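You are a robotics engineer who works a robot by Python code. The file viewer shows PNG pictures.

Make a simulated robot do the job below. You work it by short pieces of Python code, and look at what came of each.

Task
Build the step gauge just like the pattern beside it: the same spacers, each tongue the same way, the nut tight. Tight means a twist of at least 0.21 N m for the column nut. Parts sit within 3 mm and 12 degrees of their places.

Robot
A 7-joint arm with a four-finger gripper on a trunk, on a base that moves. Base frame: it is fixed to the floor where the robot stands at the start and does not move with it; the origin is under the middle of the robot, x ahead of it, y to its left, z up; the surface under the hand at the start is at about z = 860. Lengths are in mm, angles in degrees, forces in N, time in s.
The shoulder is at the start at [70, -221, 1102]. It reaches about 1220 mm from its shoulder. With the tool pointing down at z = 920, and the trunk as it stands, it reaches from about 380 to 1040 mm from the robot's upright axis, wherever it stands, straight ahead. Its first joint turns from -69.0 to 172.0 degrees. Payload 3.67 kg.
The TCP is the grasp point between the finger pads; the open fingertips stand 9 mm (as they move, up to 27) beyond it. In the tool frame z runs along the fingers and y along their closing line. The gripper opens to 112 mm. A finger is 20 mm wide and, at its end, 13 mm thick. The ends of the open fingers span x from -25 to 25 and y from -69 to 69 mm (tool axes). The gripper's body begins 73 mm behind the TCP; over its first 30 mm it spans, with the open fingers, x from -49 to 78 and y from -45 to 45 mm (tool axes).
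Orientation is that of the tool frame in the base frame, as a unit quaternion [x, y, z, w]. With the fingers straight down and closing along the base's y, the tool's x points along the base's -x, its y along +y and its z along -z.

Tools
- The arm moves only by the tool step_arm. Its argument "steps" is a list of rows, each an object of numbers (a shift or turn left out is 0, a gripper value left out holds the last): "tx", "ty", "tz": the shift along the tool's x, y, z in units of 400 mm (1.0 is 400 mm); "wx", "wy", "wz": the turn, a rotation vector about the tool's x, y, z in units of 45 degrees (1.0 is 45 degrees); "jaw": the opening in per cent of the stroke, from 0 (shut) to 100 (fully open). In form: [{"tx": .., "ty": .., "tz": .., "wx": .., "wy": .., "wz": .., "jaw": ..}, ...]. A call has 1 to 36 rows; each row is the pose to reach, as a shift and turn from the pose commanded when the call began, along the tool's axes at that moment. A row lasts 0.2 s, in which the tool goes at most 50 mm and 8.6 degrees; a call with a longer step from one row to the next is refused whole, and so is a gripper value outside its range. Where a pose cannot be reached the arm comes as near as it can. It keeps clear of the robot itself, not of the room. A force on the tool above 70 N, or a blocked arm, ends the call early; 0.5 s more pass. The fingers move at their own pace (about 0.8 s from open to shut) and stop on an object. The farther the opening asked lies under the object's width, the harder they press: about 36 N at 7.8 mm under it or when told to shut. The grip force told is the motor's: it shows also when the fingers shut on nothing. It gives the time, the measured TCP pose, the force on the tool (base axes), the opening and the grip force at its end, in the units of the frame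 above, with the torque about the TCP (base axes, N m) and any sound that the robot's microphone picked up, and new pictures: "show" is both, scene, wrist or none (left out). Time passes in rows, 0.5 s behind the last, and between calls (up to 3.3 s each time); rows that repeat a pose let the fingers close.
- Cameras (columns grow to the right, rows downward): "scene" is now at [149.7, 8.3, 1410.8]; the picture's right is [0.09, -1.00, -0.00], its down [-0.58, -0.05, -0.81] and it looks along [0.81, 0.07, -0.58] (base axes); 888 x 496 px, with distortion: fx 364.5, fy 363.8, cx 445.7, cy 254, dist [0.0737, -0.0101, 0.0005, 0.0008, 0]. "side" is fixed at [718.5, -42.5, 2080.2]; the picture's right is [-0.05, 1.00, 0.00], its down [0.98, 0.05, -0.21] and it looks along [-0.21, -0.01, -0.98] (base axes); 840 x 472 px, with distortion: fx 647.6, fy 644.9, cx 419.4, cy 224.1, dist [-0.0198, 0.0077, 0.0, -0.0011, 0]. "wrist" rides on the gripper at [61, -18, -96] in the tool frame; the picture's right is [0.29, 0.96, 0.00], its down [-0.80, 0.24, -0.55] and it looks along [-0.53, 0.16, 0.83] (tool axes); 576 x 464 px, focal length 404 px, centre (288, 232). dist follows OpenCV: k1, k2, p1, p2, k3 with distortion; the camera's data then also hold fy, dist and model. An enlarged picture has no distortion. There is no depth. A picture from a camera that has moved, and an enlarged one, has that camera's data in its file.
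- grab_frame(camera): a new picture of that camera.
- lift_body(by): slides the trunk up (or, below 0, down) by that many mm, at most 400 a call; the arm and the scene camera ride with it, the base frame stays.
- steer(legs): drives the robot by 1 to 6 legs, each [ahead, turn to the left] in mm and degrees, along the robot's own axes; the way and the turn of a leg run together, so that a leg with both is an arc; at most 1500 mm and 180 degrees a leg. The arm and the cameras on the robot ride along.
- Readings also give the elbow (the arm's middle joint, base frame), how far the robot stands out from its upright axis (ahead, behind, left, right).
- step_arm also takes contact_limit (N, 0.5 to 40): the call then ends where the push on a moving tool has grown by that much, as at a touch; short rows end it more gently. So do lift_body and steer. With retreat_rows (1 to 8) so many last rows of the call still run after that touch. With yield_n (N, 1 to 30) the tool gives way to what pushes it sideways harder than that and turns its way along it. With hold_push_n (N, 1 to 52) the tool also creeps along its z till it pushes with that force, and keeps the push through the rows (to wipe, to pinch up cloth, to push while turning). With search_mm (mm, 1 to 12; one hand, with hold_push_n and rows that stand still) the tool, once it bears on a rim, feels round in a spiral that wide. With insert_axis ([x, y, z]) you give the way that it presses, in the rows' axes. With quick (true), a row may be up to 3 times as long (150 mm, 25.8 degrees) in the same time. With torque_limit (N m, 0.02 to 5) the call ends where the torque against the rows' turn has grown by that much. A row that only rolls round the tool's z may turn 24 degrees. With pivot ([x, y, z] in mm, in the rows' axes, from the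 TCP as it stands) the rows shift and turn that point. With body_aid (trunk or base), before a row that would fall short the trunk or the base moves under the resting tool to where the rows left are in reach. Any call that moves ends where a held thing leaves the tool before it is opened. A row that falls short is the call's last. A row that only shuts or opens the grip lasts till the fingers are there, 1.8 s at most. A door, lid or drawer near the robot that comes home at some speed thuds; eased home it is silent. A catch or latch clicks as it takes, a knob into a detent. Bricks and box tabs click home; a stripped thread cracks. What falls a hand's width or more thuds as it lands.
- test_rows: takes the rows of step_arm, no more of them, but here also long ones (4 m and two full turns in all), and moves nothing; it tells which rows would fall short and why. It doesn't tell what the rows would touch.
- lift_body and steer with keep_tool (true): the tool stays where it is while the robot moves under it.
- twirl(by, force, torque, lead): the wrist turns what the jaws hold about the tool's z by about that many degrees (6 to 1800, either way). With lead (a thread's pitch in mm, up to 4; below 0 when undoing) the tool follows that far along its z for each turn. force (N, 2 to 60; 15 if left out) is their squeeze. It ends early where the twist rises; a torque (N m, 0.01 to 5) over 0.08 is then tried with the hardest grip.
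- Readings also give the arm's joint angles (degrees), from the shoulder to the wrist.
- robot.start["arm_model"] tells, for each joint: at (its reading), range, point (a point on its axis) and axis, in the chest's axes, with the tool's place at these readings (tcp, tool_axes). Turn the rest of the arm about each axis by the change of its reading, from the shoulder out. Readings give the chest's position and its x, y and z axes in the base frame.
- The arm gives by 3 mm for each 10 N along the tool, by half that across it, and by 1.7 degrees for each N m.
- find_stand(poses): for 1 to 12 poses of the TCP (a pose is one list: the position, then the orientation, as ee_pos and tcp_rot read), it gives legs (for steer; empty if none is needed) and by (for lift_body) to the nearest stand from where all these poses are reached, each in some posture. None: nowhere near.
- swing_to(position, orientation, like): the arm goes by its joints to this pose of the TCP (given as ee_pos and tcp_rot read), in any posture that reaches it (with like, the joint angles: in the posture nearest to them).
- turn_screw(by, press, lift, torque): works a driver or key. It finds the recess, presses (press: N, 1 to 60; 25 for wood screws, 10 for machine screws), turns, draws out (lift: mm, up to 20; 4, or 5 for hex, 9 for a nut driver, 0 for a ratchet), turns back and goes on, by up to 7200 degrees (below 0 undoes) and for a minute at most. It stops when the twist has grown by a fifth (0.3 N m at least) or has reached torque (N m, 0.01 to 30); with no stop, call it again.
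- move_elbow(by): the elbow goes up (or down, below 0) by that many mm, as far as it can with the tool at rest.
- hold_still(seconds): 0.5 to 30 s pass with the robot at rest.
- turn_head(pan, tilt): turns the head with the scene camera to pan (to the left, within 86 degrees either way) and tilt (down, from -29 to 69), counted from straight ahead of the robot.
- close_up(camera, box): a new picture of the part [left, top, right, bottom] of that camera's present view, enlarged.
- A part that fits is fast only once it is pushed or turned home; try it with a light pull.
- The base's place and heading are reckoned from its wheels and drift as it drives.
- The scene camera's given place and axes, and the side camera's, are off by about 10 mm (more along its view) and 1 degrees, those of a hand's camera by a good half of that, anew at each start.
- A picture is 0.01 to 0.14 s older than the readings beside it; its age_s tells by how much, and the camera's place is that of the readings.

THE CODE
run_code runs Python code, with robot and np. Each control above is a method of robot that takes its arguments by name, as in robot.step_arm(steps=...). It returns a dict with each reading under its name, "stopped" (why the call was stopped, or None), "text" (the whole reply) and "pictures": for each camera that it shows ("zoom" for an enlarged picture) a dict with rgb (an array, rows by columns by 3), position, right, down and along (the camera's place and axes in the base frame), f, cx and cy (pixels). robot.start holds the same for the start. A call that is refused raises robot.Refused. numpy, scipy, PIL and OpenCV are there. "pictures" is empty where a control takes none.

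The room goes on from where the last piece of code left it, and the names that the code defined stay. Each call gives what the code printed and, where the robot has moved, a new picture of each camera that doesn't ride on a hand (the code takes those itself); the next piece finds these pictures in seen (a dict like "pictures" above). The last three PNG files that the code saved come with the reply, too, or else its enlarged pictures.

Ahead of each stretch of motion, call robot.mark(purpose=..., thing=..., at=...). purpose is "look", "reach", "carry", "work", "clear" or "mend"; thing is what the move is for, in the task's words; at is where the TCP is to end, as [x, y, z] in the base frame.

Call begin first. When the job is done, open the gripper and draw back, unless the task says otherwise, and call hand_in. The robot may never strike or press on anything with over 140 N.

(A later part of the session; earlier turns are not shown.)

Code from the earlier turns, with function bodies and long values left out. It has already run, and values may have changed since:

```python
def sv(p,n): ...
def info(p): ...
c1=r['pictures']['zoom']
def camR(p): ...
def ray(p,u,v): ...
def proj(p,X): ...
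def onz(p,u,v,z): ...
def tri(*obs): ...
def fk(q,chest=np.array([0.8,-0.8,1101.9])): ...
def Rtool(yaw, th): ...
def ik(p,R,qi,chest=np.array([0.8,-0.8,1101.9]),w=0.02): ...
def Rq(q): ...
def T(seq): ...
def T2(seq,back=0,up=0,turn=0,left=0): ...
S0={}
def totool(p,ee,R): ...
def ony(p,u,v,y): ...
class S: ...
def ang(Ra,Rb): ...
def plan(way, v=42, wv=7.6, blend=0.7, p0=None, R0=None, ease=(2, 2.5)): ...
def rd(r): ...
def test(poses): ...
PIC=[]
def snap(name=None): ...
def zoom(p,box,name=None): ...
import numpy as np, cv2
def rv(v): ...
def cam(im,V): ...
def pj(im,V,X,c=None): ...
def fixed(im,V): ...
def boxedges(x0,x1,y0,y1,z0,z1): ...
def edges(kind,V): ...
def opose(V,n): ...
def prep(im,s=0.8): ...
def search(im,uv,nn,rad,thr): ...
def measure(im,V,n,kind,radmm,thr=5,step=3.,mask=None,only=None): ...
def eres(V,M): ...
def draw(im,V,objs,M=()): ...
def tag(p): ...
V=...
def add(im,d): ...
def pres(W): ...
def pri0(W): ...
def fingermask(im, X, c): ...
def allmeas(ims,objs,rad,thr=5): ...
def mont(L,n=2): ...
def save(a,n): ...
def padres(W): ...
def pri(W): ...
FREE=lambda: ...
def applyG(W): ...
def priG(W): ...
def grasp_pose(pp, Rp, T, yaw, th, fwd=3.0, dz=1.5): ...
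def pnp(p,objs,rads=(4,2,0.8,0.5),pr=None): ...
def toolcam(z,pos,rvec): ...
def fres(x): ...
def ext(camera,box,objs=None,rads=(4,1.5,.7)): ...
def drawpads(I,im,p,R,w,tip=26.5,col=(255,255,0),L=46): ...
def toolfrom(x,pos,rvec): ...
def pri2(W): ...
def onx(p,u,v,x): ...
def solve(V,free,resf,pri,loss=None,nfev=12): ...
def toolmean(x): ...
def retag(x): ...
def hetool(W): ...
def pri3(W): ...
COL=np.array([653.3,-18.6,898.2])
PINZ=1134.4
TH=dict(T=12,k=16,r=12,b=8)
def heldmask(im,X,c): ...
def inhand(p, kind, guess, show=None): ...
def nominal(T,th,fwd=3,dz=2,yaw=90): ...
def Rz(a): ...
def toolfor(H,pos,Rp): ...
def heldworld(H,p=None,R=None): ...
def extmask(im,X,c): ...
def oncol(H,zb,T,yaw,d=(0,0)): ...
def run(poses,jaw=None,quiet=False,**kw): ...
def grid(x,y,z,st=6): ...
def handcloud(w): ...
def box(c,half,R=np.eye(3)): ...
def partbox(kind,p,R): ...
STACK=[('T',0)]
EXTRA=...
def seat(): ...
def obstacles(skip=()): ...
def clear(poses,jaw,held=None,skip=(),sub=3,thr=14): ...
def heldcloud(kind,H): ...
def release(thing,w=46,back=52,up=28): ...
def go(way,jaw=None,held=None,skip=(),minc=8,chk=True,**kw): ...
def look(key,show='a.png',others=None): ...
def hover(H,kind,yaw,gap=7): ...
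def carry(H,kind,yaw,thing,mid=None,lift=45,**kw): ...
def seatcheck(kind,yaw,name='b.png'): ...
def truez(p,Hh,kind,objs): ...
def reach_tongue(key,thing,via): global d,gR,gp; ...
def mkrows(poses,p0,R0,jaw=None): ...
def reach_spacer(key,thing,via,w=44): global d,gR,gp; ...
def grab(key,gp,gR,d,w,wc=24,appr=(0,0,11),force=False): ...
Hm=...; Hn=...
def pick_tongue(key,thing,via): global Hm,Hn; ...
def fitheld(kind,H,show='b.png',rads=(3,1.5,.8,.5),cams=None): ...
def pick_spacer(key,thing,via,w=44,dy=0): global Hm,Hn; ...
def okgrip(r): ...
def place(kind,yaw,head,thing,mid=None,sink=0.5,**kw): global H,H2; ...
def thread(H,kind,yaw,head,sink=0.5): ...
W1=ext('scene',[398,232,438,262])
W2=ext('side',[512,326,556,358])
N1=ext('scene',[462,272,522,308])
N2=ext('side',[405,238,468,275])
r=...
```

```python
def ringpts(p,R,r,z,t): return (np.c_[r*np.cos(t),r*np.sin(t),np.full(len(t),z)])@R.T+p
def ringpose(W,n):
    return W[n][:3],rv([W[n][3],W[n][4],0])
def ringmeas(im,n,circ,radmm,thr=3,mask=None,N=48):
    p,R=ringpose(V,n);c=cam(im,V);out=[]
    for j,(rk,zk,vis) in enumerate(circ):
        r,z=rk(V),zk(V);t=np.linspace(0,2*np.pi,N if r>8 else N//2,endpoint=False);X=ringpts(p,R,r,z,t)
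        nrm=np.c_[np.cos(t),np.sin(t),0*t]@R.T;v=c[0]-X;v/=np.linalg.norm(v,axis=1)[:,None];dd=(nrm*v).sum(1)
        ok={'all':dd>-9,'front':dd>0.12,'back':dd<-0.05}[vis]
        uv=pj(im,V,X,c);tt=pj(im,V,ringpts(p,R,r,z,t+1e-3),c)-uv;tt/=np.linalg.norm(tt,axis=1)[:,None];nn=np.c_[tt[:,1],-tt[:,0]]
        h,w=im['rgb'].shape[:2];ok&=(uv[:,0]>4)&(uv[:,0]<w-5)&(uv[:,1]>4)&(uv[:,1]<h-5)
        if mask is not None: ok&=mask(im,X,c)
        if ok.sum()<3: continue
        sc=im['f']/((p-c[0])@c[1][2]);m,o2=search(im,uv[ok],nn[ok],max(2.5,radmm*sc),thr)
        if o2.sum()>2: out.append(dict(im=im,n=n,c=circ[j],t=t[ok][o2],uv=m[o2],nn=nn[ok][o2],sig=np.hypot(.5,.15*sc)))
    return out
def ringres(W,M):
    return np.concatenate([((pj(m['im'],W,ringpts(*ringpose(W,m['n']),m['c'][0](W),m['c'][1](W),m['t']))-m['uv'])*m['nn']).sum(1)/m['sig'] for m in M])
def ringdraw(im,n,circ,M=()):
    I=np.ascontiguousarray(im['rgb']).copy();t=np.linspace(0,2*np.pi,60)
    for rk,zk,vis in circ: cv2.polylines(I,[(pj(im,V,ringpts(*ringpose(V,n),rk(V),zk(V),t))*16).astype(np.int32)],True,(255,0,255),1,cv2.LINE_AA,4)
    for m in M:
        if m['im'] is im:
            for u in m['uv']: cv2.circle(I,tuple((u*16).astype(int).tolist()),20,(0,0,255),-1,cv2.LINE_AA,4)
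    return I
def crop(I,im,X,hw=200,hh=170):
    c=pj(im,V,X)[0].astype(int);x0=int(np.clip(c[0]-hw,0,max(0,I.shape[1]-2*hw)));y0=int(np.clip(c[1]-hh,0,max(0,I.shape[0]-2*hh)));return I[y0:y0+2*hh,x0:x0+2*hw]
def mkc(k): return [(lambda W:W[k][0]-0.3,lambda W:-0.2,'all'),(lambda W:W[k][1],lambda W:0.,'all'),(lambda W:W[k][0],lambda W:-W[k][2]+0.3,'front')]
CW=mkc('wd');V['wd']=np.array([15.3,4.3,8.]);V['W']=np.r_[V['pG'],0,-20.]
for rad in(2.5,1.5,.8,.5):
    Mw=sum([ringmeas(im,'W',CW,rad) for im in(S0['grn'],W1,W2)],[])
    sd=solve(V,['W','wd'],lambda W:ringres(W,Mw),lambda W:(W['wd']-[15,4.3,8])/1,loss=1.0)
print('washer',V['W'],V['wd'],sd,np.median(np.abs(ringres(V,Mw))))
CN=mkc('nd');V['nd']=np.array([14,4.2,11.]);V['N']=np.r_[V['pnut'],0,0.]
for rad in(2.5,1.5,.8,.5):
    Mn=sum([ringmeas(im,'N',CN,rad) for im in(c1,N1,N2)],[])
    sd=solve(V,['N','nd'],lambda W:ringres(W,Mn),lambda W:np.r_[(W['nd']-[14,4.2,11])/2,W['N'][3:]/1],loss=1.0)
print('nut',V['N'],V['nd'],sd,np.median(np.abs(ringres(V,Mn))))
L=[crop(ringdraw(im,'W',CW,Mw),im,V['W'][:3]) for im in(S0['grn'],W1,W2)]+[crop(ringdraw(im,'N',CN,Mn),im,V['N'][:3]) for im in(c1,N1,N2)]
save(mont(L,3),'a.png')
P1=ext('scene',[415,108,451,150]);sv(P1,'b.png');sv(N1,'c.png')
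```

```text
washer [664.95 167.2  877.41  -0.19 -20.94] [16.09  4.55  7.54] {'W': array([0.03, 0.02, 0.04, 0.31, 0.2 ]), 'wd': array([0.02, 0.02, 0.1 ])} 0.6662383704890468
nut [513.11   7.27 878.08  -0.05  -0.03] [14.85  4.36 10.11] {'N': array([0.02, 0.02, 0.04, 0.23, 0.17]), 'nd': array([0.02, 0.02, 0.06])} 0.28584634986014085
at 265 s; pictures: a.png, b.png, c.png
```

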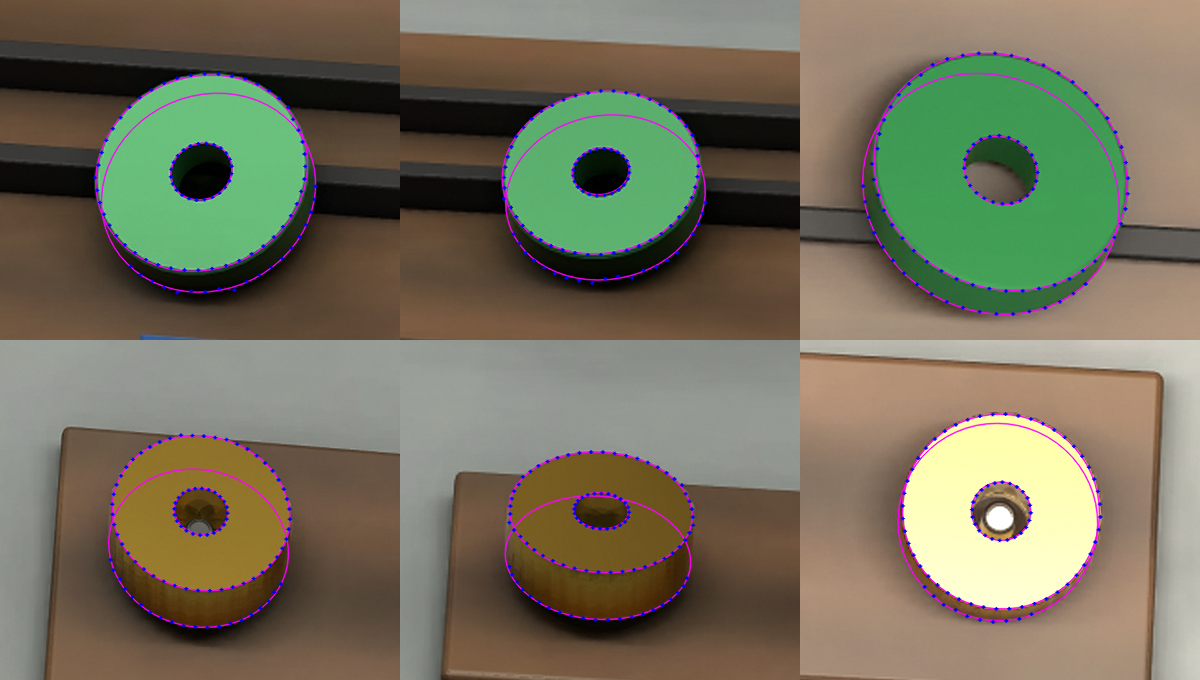

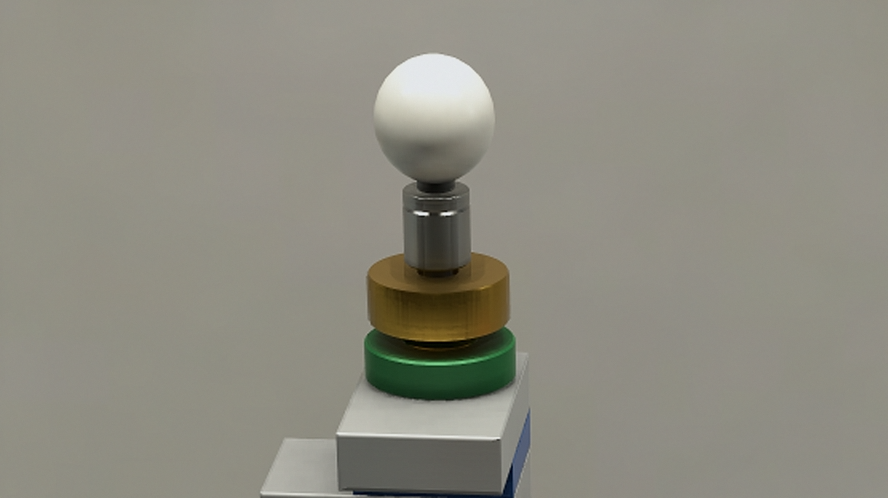

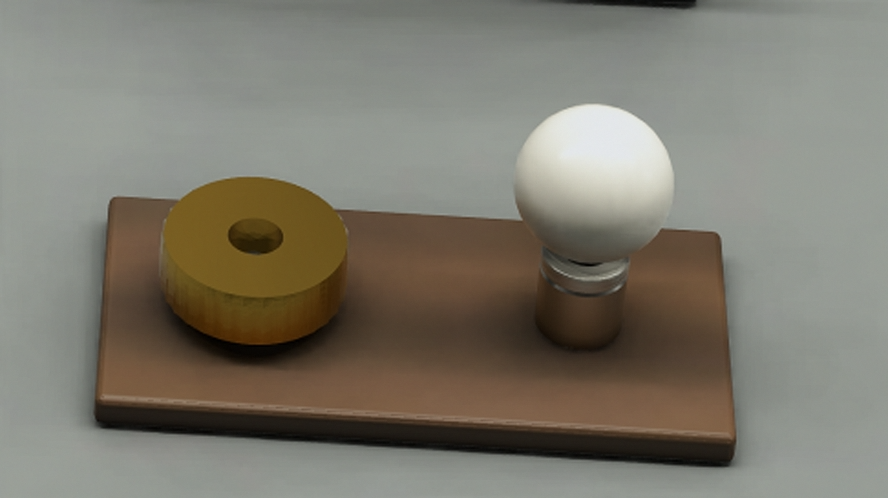

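```python
STACK.append(('T',-90));TH['w']=8
V['wd']=np.array([16.05,4.55,7.7])
release('tongue 9')
wp,wR=ringpose(V,'W')
gp,gR=grasp_pose(wp,wR,8,0,52,fwd=0,dz=0.6)
robot.mark(purpose='reach',thing='green washer',at=[float(x) for x in gp])
r=go([([596,100,1060],Rtool(0,63)),(gp+[-14,0,28],gR)],jaw=44,ease=(1.5,2.5))
def ringlook(n,circ,show='a.png',hw=120,other=()):
    p=snap();retag(p);a=V[n][:3];u=pj(p,V,a)[0]
    zoom(p,[max(u[0]-hw,0),max(u[1]-hw*.8,0),min(u[0]+hw,576),min(u[1]+hw*.8,464)]);retag(p)
    k='pic%d'%p['id'];V[k]=np.zeros(6)
    for rad in(4,2,.8,.5):
        Mp=ringmeas(p['zooms'][0],n,circ,rad,3,mask=fingermask)
        sd=solve(V,[k],lambda W:ringres(W,Mp),lambda W:W[k]/np.array([3,3,3,.1,.1,.1]),loss=1.0,nfev=5)
    o,Rc=cam(p,V);hp_,hR_=hetool(V);Rt=Rc.T@hR_;pt=o-Rt@hp_
    d=a-(S.p+S.R@(Rt.T@(a-pt)))
    print('look: true-cmd',d,'ee-cmd',p['ee']-S.p,'res %.2f'%np.median(np.abs(ringres(V,Mp))),[len(m['t']) for m in Mp])
    save(ringdraw(p['zooms'][0],n,circ,Mp),show);return d
if r: d=ringlook('W',CW)
```

```text
t=267.1 ee=[ 595.9  -20.4 1153.6] F=[ 0.3 -0.7  0. ] M=[ 0.02 -0.04 -0.02] w=45.5 gf=0.0 q=[156  -2  22 109  67  22 119] stop=None | ee-cmd [ 0.24 -1.04  1.72] 0.31 deg {}
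NOT RUN 9 {'s16': {1: 13.7, 2: 0.8, 3: 4.1}} every row is in reach
at 267 s; pictures: scene, side
```

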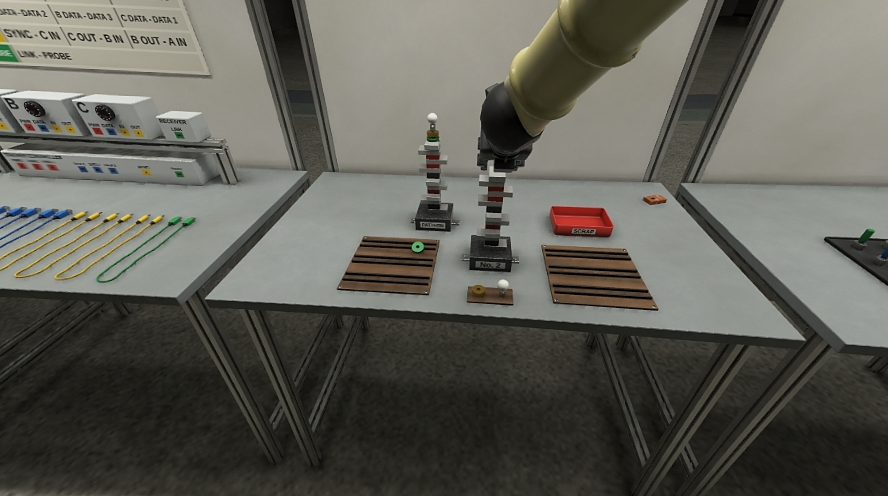

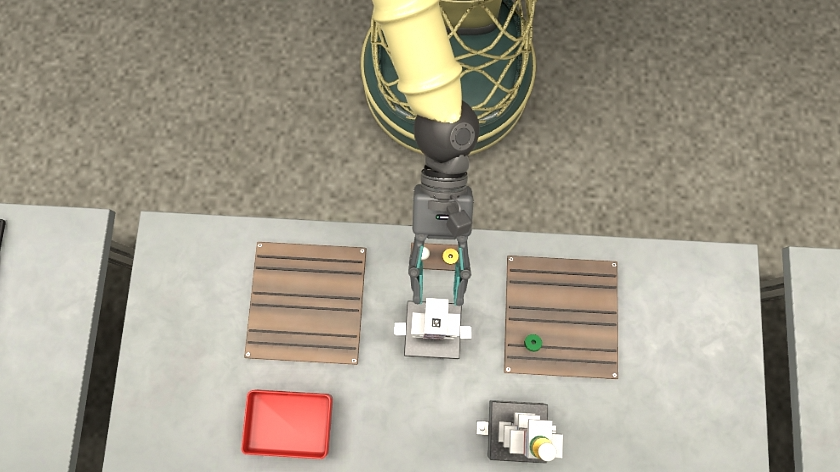

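```python
r=go([([588,75,1135],Rtool(0,60)),([615,150,1010],Rtool(0,69)),(gp+[-14,0,28],gR)],jaw=44,ease=(1.5,2.5))
if r: d=ringlook('W',CW)
```

```text
rows 10 {}
t=269.6 ee=[637.5 166.3 929.9] F=[-0.1 -0.1 -0.3] M=[-0.01  0.02 -0.01] w=43.4 gf=0.0 q=[123 -10  37  96  39  61 140] stop=None | ee-cmd [ 1.91 -0.99 -0.27] 0.47 deg {}
look: true-cmd [-0.65  0.72 -0.18] ee-cmd [ 1.91 -0.99 -0.27] res 0.40 [47, 24, 10]
at 270 s; pictures: scene, side, a.png
```

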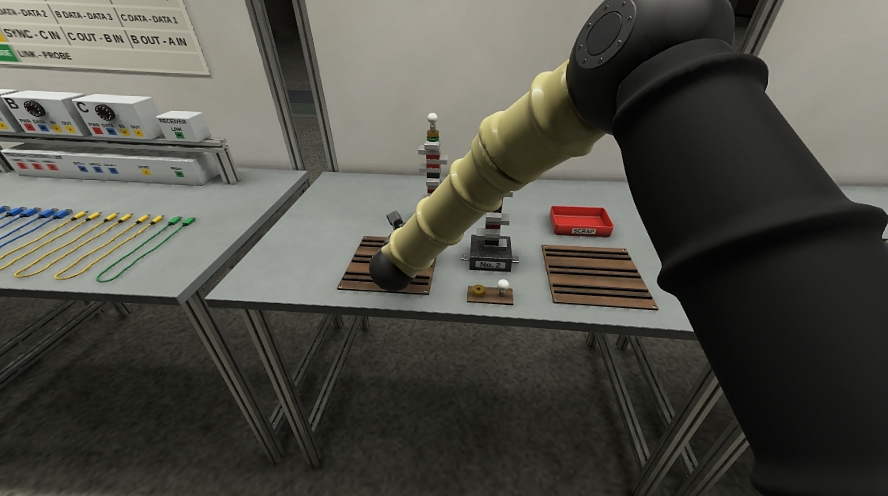

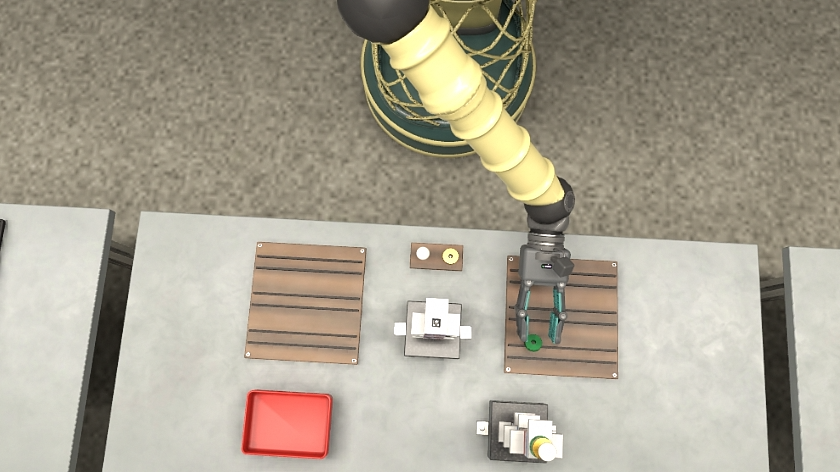

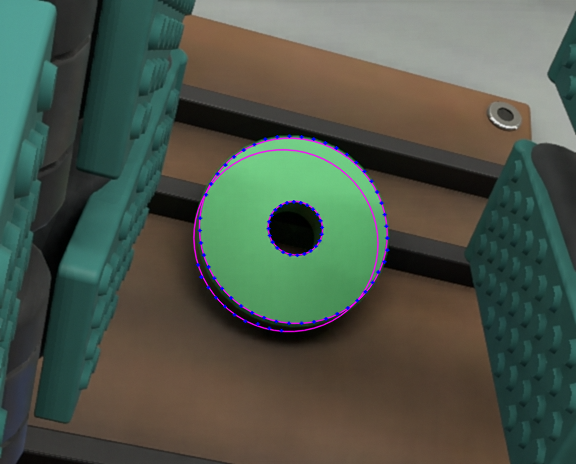

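```python
g=gp-0.6*d
poses,u=plan([(g+[-5,0,9],gR),(g,gR)],v=16,ease=(1.5,2))
print(clear(poses,43,skip=('washer',),thr=20))
r=run(poses+[poses[-1]],jaw=[43]*len(poses)+[22])
EXTRA.pop('washer')
def ringinhand(circ,guess,show='a.png',hw=110,tilt=3):
    p=snap();retag(p);V['pic%d'%p['id']][:]=0;gp_,gR_=guess
    a=p['tp']+p['tR']@gp_;n=p['tR']@gR_[:,2];ax=np.cross([0,0,1],n);w=np.degrees(np.arcsin(np.linalg.norm(ax)))*ax/(np.linalg.norm(ax)+1e-12)
    g=np.r_[a,w[:2]];V['hr']=g.copy();u=pj(p,V,a)[0]
    zoom(p,[max(u[0]-hw,0),max(u[1]-hw*.8,0),min(u[0]+hw,576),min(u[1]+hw*.8,464)]);retag(p)
    for rad in(3,1.5,.8,.5):
        Mp=ringmeas(p['zooms'][0],'hr',circ,rad,3,mask=heldmask)
        sd=solve(V,['hr'],lambda W:ringres(W,Mp),lambda W:(W['hr']-g)/[3,3,3,tilt,tilt],loss=1.0,nfev=5)
    a,R=ringpose(V,'hr');at=p['tR'].T@(a-p['tp'])
    print('in hand: shift(tool)',at-gp_,'world',V['hr']-g,'sd',sd['hr'],'res %.2f'%np.median(np.abs(ringres(V,Mp))),[len(m['t']) for m in Mp])
    save(ringdraw(p['zooms'][0],'hr',circ,Mp),show);return at,p['tR'].T@R[:,2]
Hn=nominal(8,52,0,0.6,0)
Hm=ringinhand(CW,Hn)
```

```text
{'table': {2: 18.0, 3: 9.1, 4: 5.5}}
t=271.3 ee=[649.  165.9 903.1] F=[ 0.8 -1.   0.1] M=[-0.01  0.01  0.  ] w=32.1 gf=32.9 q=[120 -10  36  94  36  62 139] stop=None | ee-cmd [-0.98 -0.96  0.83] 0.25 deg {}
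in hand: shift(tool) [0.87 0.08 0.56] world [ 0.79 -0.07  0.67  0.41 -2.1 ] sd [0.17 0.06 0.24 0.9  0.59] res 0.38 [33, 24, 8]
at 271 s; pictures: scene, side, a.png
```

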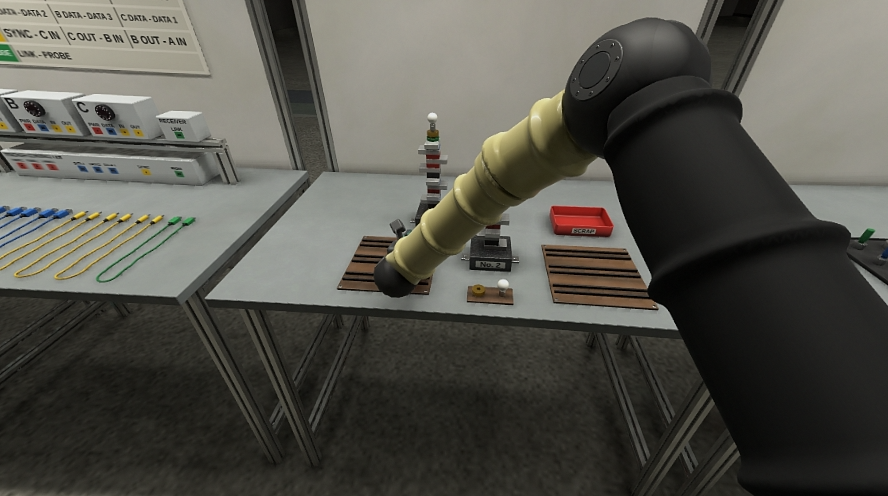

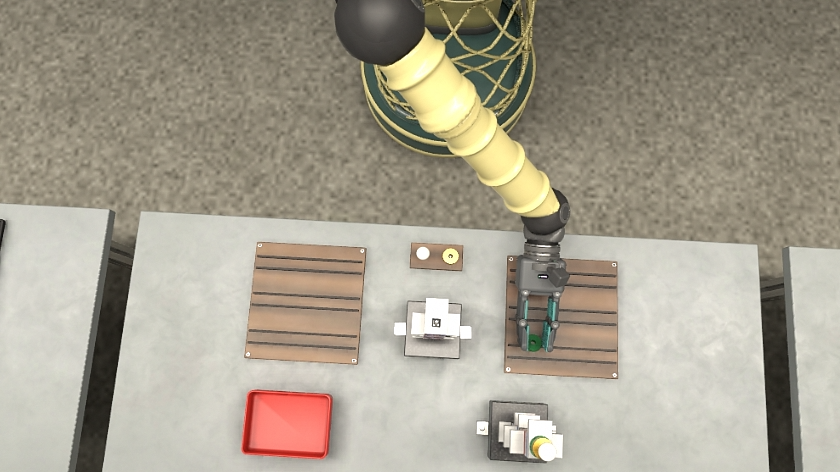

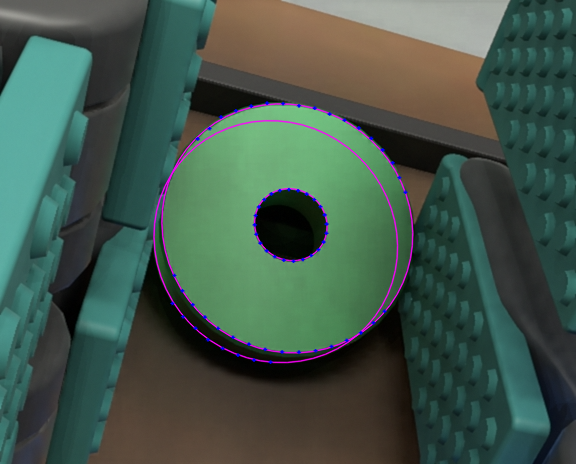

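```python
H=(Hm[0],Hn[1])
r=carry(H,'w',0,'green washer')
def ringheld(circ,H,show='b.png',cams=None,tilt=0.3,mask=extmask):
    g=heldworld(H)[:5];V['hr']=g.copy()
    if cams is None:
        cams=[]
        for cn,key,hw in(('side','side',24),('scene','scene2',20)):
            f=dict(seen[cn]);f['corr']=[key];u=proj(fixed(f,V),g[:3])[0]
            cams.append(ext(cn,[u[0]-hw*1.2,u[1]-hw*.8,u[0]+hw*1.2,u[1]+hw*.8]))
    for rad in(3,1.5,.8,.5):
        Mp=sum([ringmeas(z,'hr',circ,rad,2.5,mask=mask) for z in cams],[])
        sd=solve(V,['hr'],lambda W:ringres(W,Mp),lambda W:(W['hr']-g)/[2,2,1,tilt,tilt],loss=1.0,nfev=5)
    a=V['hr'][:3];print('held: off column',a[:2]-COL[:2],'z %.1f'%a[2],'vs guess',V['hr']-g,'sd',sd['hr'],'res %.2f'%np.median(np.abs(ringres(V,Mp))),[len(m['t']) for m in Mp])
    L=[]
    for z in cams:
        I=ringdraw(z,'hr',circ,Mp);u=pj(z,V,[COL[0],COL[1],PINZ])[0];cv2.drawMarker(I,(int(round(u[0])),int(round(u[1]))),(255,0,0),0,9,1);L.append(crop(I,z,a,260,220))
    save(mont(L),show);return S.R.T@(a-S.p),H[1]
if r:
    Hm2=ringinhand(CW,H);H2=ringheld(CW,H)
```

```text
rows 14 {'table': 2.9, 'pin': 6.9}
t=274.5 ee=[ 647.6  -18.3 1177.4] F=[ 0.6 -0.7 -0.5] M=[-0.04 -0.01  0.  ] w=32.1 gf=32.2 q=[144  14  40  98  83  40  87] stop=None | ee-cmd [ 0.77  0.22 -0.27] 0.24 deg {}
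in hand: shift(tool) [ 0.72 -0.11 -0.94] world [-0.3   0.11  1.14  0.33 -0.71] sd [0.08 0.06 0.26 0.76 0.57] res 0.41 [35, 23, 9]
held: off column [-0.25  0.26] z 1149.8 vs guess [-0.25  0.26  0.44  0.05 -0.31] sd [0.03 0.03 0.05 0.21 0.25] res 0.80 [40, 24, 16, 13, 19]
at 275 s; pictures: scene, side, a.png, b.png
```

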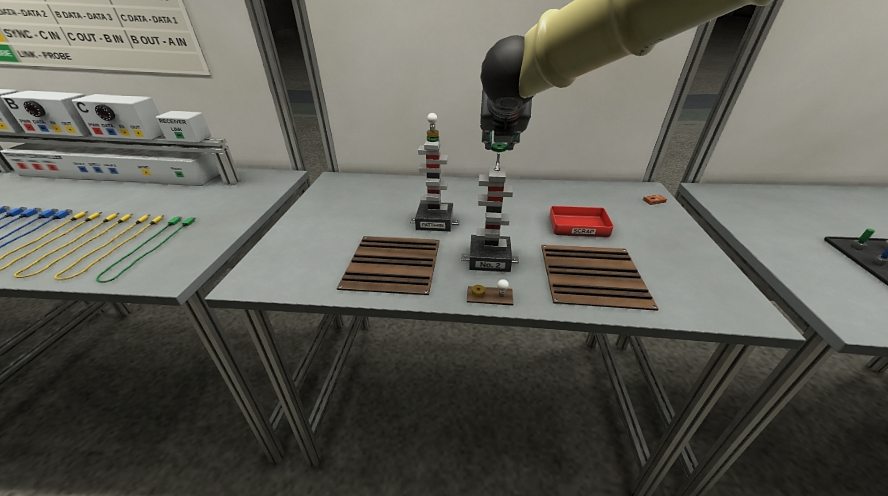

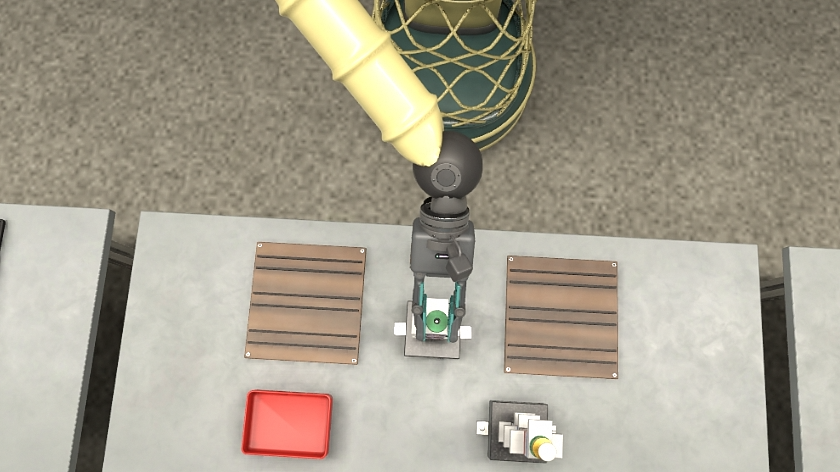

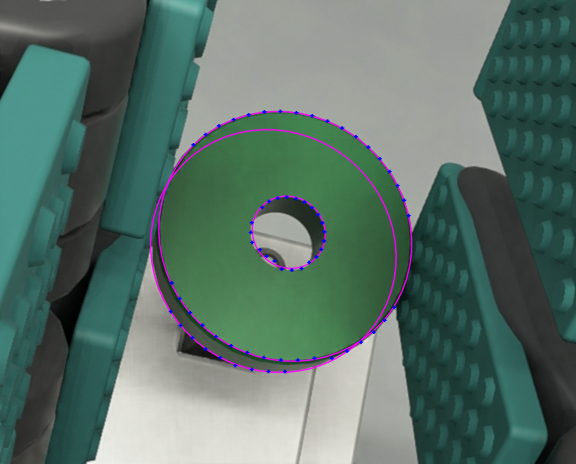

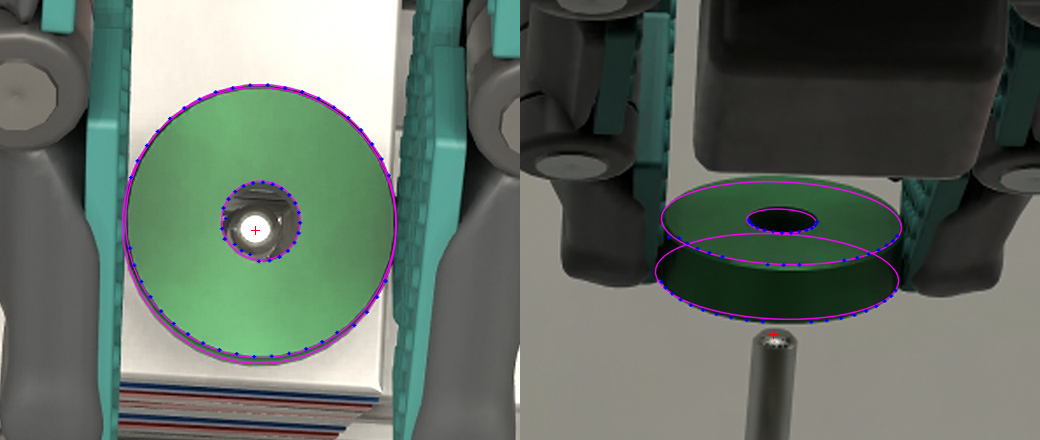

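```python
H=(H[0]+0.6*(H2[0]-H[0]),S.R.T@rv([0,-2.2,0]))
z0=seat();print(z0)
r=run([oncol(H,z,8,0) for z in(1137,1128,1118,1108,z0+2,z0)],contact_limit=6)
p=snap();zoom(p,[150,130,450,400],'a.png');e=ext('scene',[472,140,528,190]);sv(e,'b.png')
```

```text
1098.2
t=276.6 ee=[ 648.4  -20.7 1135.7] F=[0.6 1.3 2. ] M=[ 0.04 -0.03  0.02] w=32.1 gf=32.6 q=[142  13  38  99  82  39  89] stop=None | ee-cmd [ 0.34 -2.02  1.27] 0.43 deg {}
at 277 s; pictures: scene, side, a.png, b.png
```

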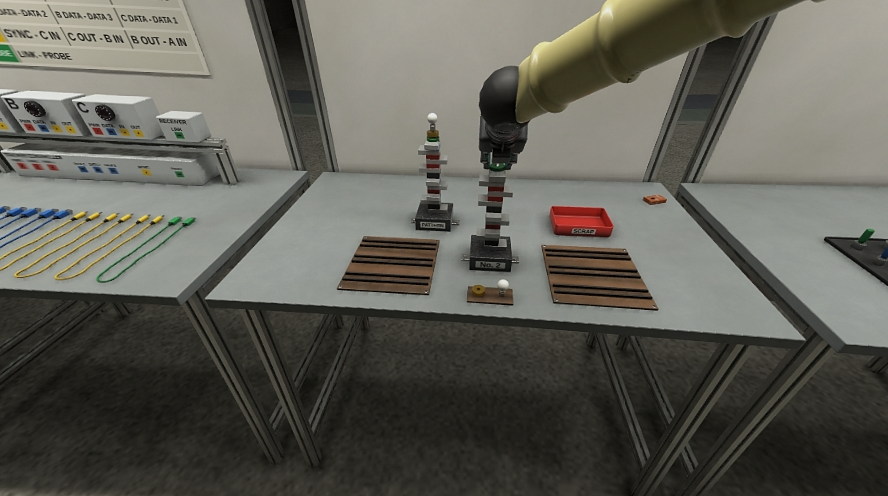

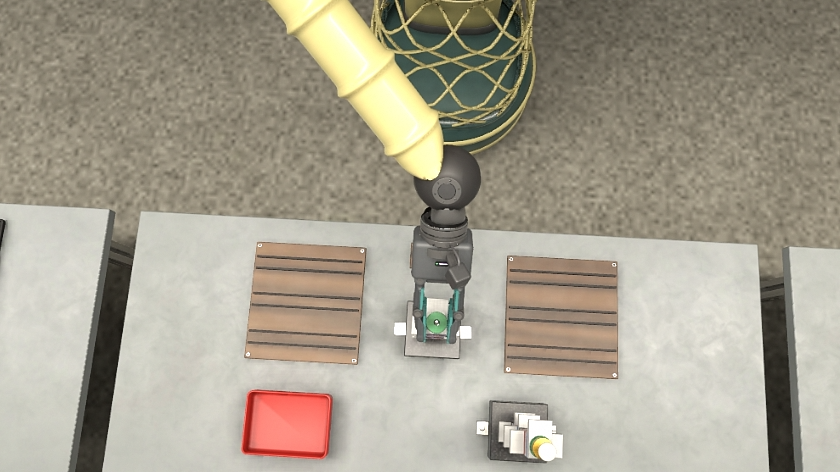

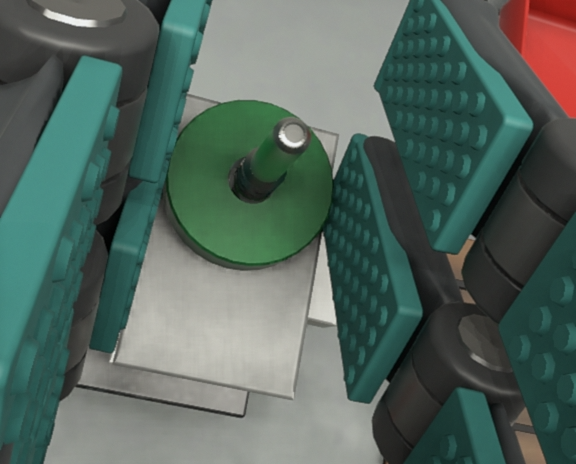

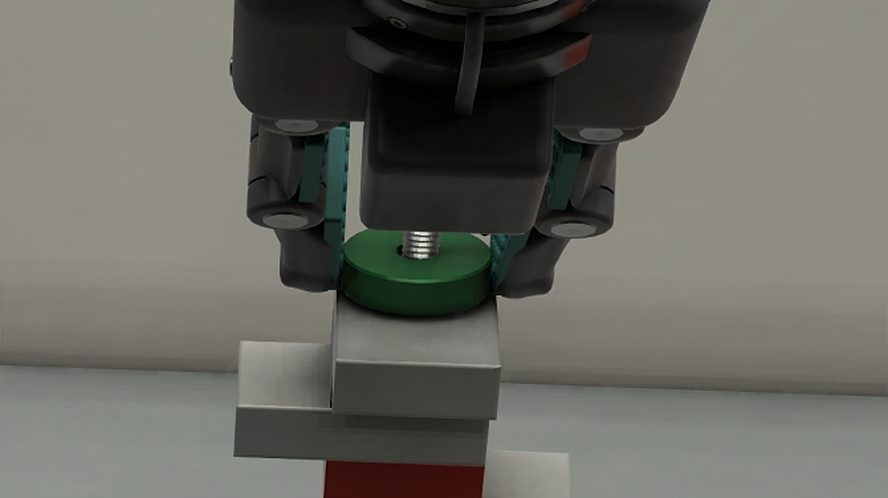

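```python
EXTRA['washer']=box([COL[0],COL[1],1102.2],[16,16,4]);EXTRA['nut']=box([513.1,7.3,871],[15,15,7])
release('green washer',w=44)
NT=9.3  # depth of the fingertips under the nut's top
gR=Rtool(90,0);gp=V['N'][:3]+[0,0,26.8-NT]
robot.mark(purpose='reach',thing='column nut',at=[float(x) for x in gp])
r=go([([535,0,1090],Rtool(40,30)),(gp+[0,0,75],Rtool(82,4)),(gp+[0,0,36],gR,0.7)],jaw=46,ease=(1.5,2.5))
if r:
    print(r["joints allow a turn about the tool's z of"]);d=ringlook('N',CN)
```

```text
t=278.4 ee=[ 595.6  -19.5 1163.2] F=[ 0.7  0.4 -0.3] M=[-0.02 -0.03  0.03] w=44.0 gf=0.1 q=[147  15  40 105  84  42  90] stop=None | ee-cmd [-0.46 -0.82  0.77] 0.28 deg {}
rows 16 {}
t=282.1 ee=[511.    5.9 931.6] F=[-0.6 -0.5  0. ] M=[-0.05  0.01  0.03] w=46.1 gf=0.2 q=[119  20  57  96 117  67 -28] stop=None | ee-cmd [-2.11 -1.37  0.02] 0.36 deg {}
[230.0, -150.0]
look: true-cmd [-0.92 -0.11 -2.33] ee-cmd [-2.11 -1.37  0.02] res 0.21 [48, 24, 14]
at 282 s; pictures: scene, side, a.png
```

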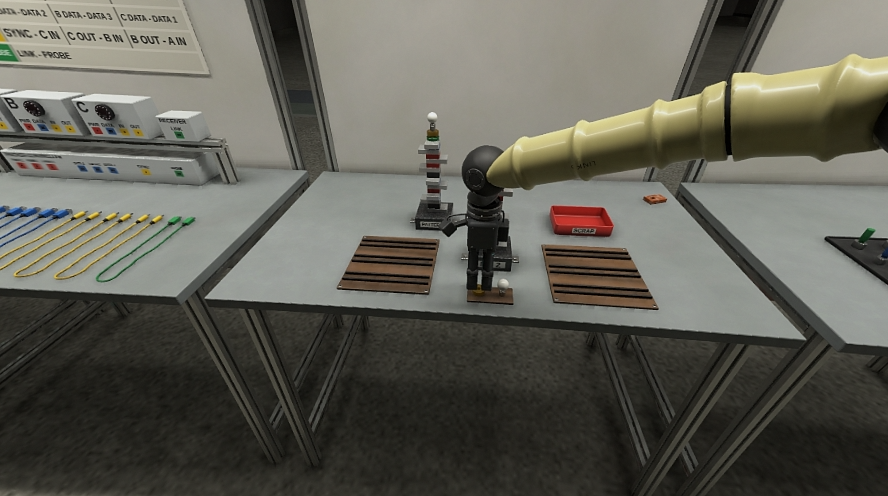

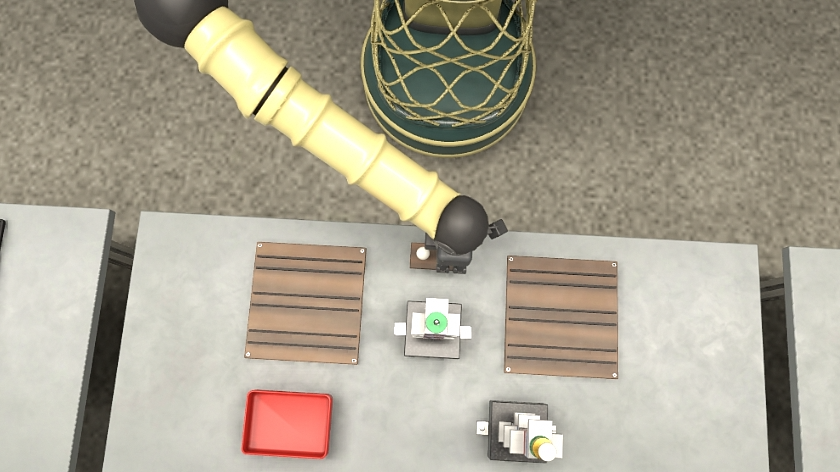

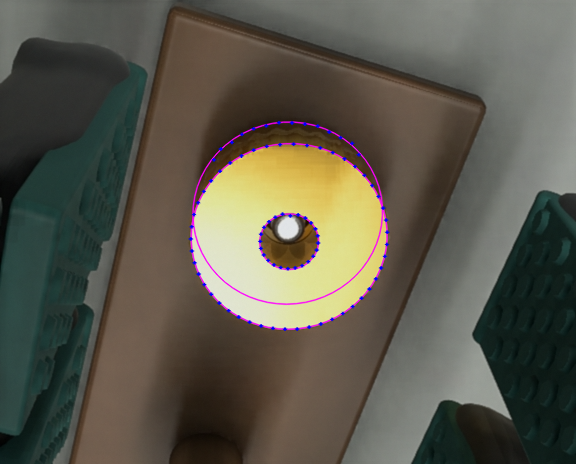

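```python
d=np.array([-1.1,-0.4,-1.0]);g=gp-d
poses,u=plan([(g+[0,0,10],gR),(g,gR)],v=16,ease=(1.5,2))
print(clear(poses,44,skip=('nut',),thr=20))
r=run(poses+[poses[-1]],jaw=[44]*len(poses)+[19])
EXTRA.pop('nut')
Hn=(np.array([0,0,26.8-NT]),gR.T)
Hm=ringinhand(CN,Hn,tilt=1)
```

```text
{'ball': {1: 16.8, 2: 16.7, 3: 16.6, 4: 16.6}, 'table': {3: 9.9, 4: 5.4}}
t=283.8 ee=[513.3   6.1 894.9] F=[-0.9 -0.1 -1. ] M=[ 0.02 -0.01 -0.01] w=27.8 gf=30.6 q=[117  20  56  96 115  65 -27] stop=None | ee-cmd [-0.91 -1.57 -1.68] 0.28 deg {}
in hand: shift(tool) [-0.58 -0.06 -1.46] world [-0.06 -0.58  1.46 -0.39  0.28] sd [0.06 0.11 0.24 0.35 0.53] res 0.28 [27, 24, 12]
at 284 s; pictures: scene, side, a.png
```

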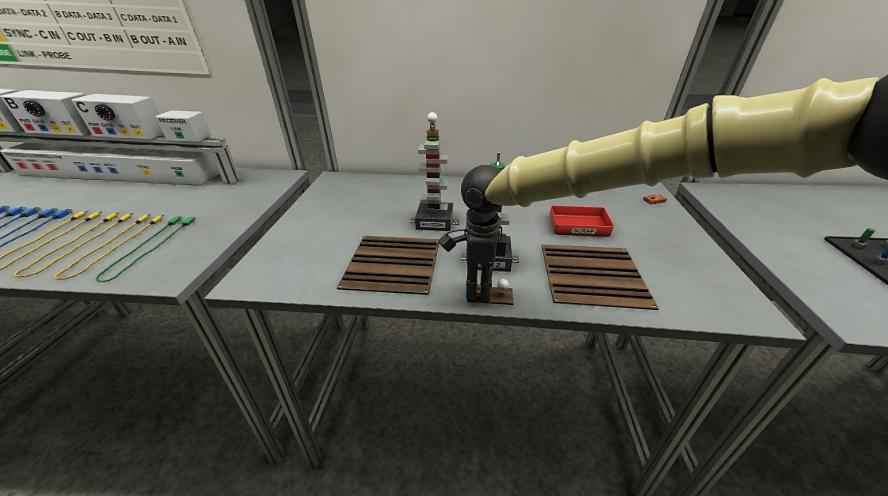

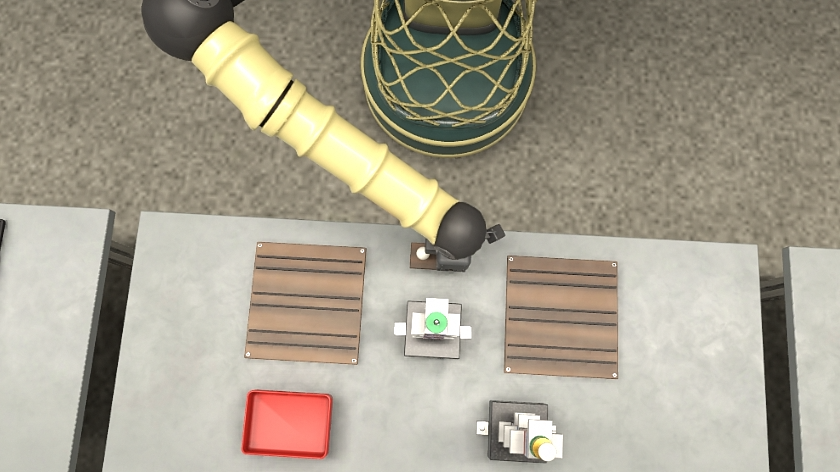

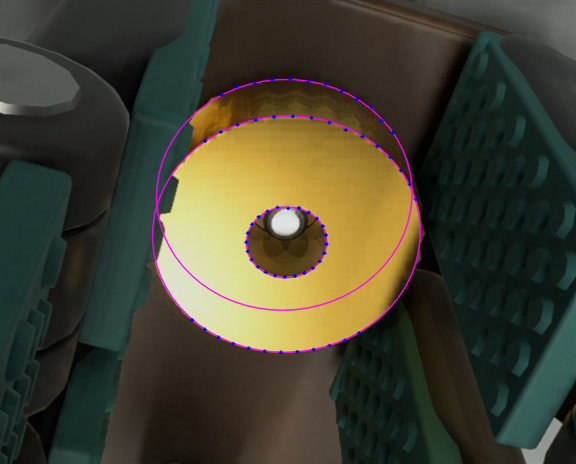

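```python
NZ=16.3;NH=14
def nutpose(zb,d=(0,0)): return np.array([COL[0]+d[0],COL[1]+d[1],zb+NH+NZ]),Rtool(90,0)
hp,hR=nutpose(PINZ+23)
robot.mark(purpose='carry',thing='column nut',at=[float(x) for x in nutpose(1116)[0]])
nc=grid((-15,15),(-15,15),(NZ,NZ+NH),4)
way=[(S.p+[0,0,30],hR,0.45),(S.p+[8,0,120],hR),(hp+[-95,17,5],hR),(hp+[-14,2,12],hR,0.75),(hp,hR,0.35)]
poses,u=plan(way,blend=0.55);print(len(poses),clear(poses,28,nc,thr=22),np.array([q[0]-S.p for q in poses[:4]]))
t=test(poses+[nutpose(1106)]);print(t)
if t.startswith('every'):
    r=run(poses);print(r["joints allow a turn about the tool's z of"])
    Hm=ringinhand(CN,Hn,tilt=1);p=PIC[-1];z=zoom(p,[200,200,380,345],'b.png');retag(p)
```

```text
14 {'table': {1: 3.3, 2: 13.0}, 'ball': {1: 14.6, 2: 14.6, 3: 14.6}} [[ 0.01  0.    6.12]
 [ 0.23  0.   22.84]
 [ 2.17 -0.   53.45]
 [ 5.83 -0.08 93.72]]
every row is in reach
t=287.1 ee=[ 652.1  -20.7 1188.5] F=[ 1.2 -0.8 -1.5] M=[ 0.02 -0.04 -0.03] w=27.6 gf=30.2 q=[123  13  64  60 126  92 -50] stop=None | ee-cmd [-1.2 -2.1  0.8] 0.28 deg {}
[240.0, -120.0]
in hand: shift(tool) [-0.63  0.   -1.29] world [-0.   -0.63  1.29 -0.47  0.31] sd [0.06 0.11 0.25 0.35 0.54] res 0.29 [26, 24, 12]
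at 287 s; pictures: scene, side, a.png, b.png
```

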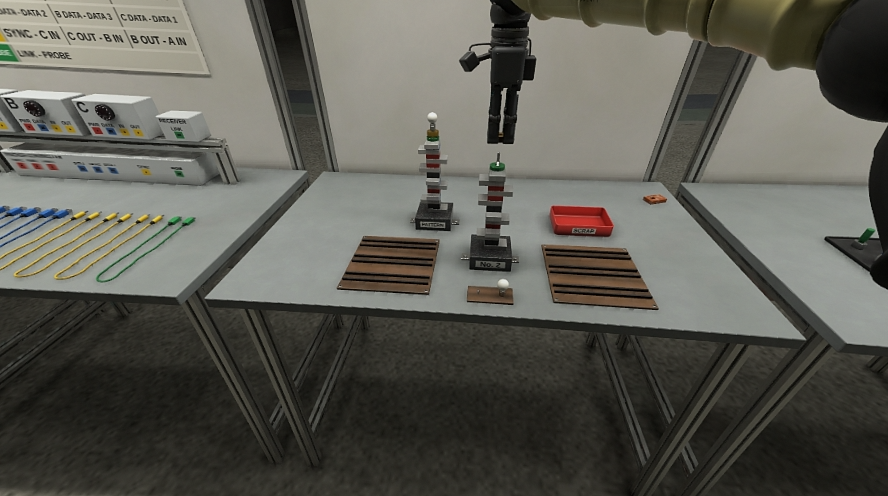

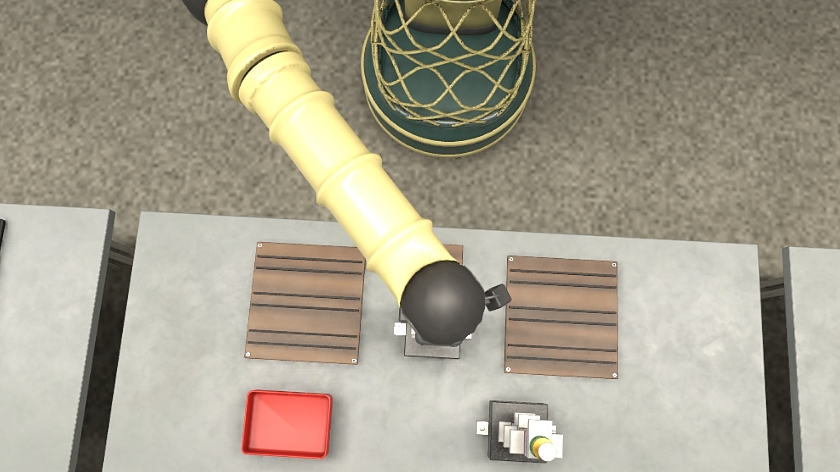

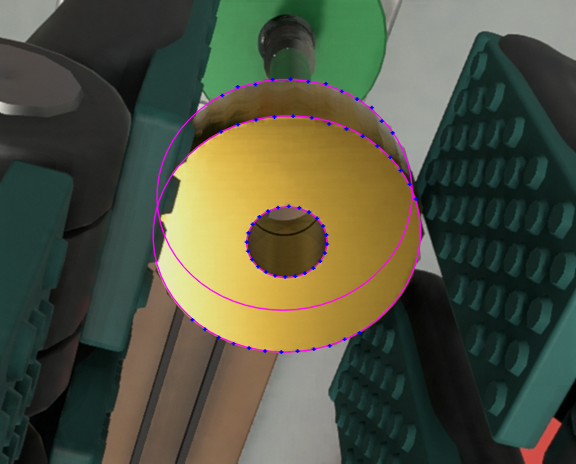

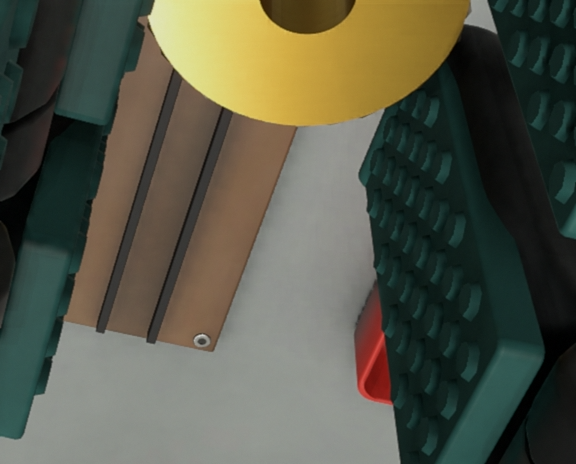

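```python
z=zoom(p,[235,65,345,155]);retag(p)
e=ext('scene',[478,118,526,178])
def drawaxis(I,im,pts,col):
    cv2.polylines(I,[(pj(im,V,np.array(pts))*16).astype(np.int32)],False,col,1,cv2.LINE_AA,4)
def pinoutline(I,im,col=(255,0,255)):
    c=cam(im,V)[0];v=(c-COL)[:2];v/=np.linalg.norm(v);s=np.array([-v[1],v[0],0])
    for sg in(1,-1):
        drawaxis(I,im,[np.r_[COL[:2],zz]+sg*s*rr for zz,rr in((1133,3),(1117,3),(1115.5,4),(1106,4))],col)
    t=np.linspace(0,2*np.pi,40)
    drawaxis(I,im,ringpts(np.r_[COL[:2],1106.2],np.eye(3),16,0,t),col);drawaxis(I,im,ringpts(np.r_[COL[:2],1116.8],np.eye(3),3,0,t),col)
I=z['rgb'].copy();pinoutline(I,z);print(p['tp']-S.p)
J=e['rgb'].copy();pinoutline(J,e)
for s_ in(1,-1):
    for xx in(25,5,-5,-25): drawaxis(J,e,[S.p+S.R@[xx,s_*22,26.8],S.p+S.R@[xx,s_*22,0]],(255,255,0) if s_<0 else (0,255,255))
save(I,'a.png');save(J,'b.png');sv(z,'c.png')
```

```text
[-0.81 -0.89  0.31]
at 287 s; pictures: a.png, b.png, c.png
```

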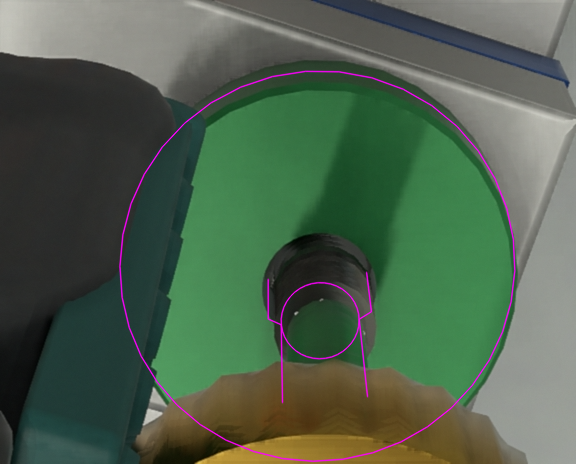

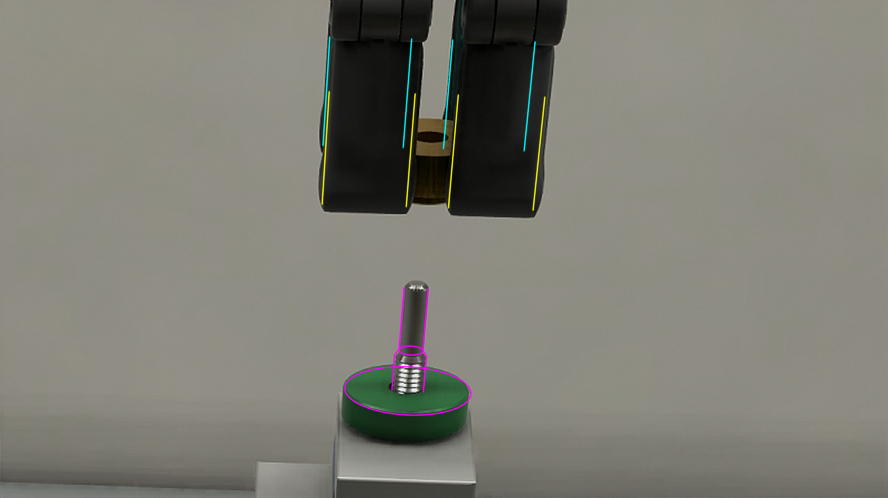

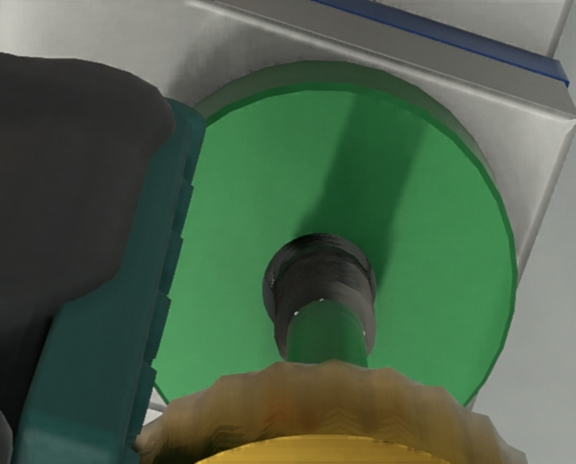

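```python
ND=(1.1,0.2)
r=run([nutpose(z,ND) for z in(1148,1138,1131,1124,1119,1116,1114,1112,1110)],contact_limit=5)
print(S.p, S.p[2]-NZ-NH)
e=ext('scene',[478,135,526,185]);sv(e,'b.png');p=snap();zoom(p,[180,70,400,250],'a.png')
```

```text
t=290.0 ee=[ 654.3  -19.4 1143.9] F=[-1.5  0.2  1.1] M=[-0.03  0.   -0.03] w=27.6 gf=30.4 q=[121  14  64  63 125  89 -48] stop=stopped in row 9: the force on the tool changed by as much as was asked; the commanded pose now lies on the row's line, as far along as the tool got | ee-cmd [-0.1 -1.   1.6] 0.23 deg {}
[ 654.4  -18.4 1142.3] 1112.0
at 290 s; pictures: scene, side, b.png, a.png
```

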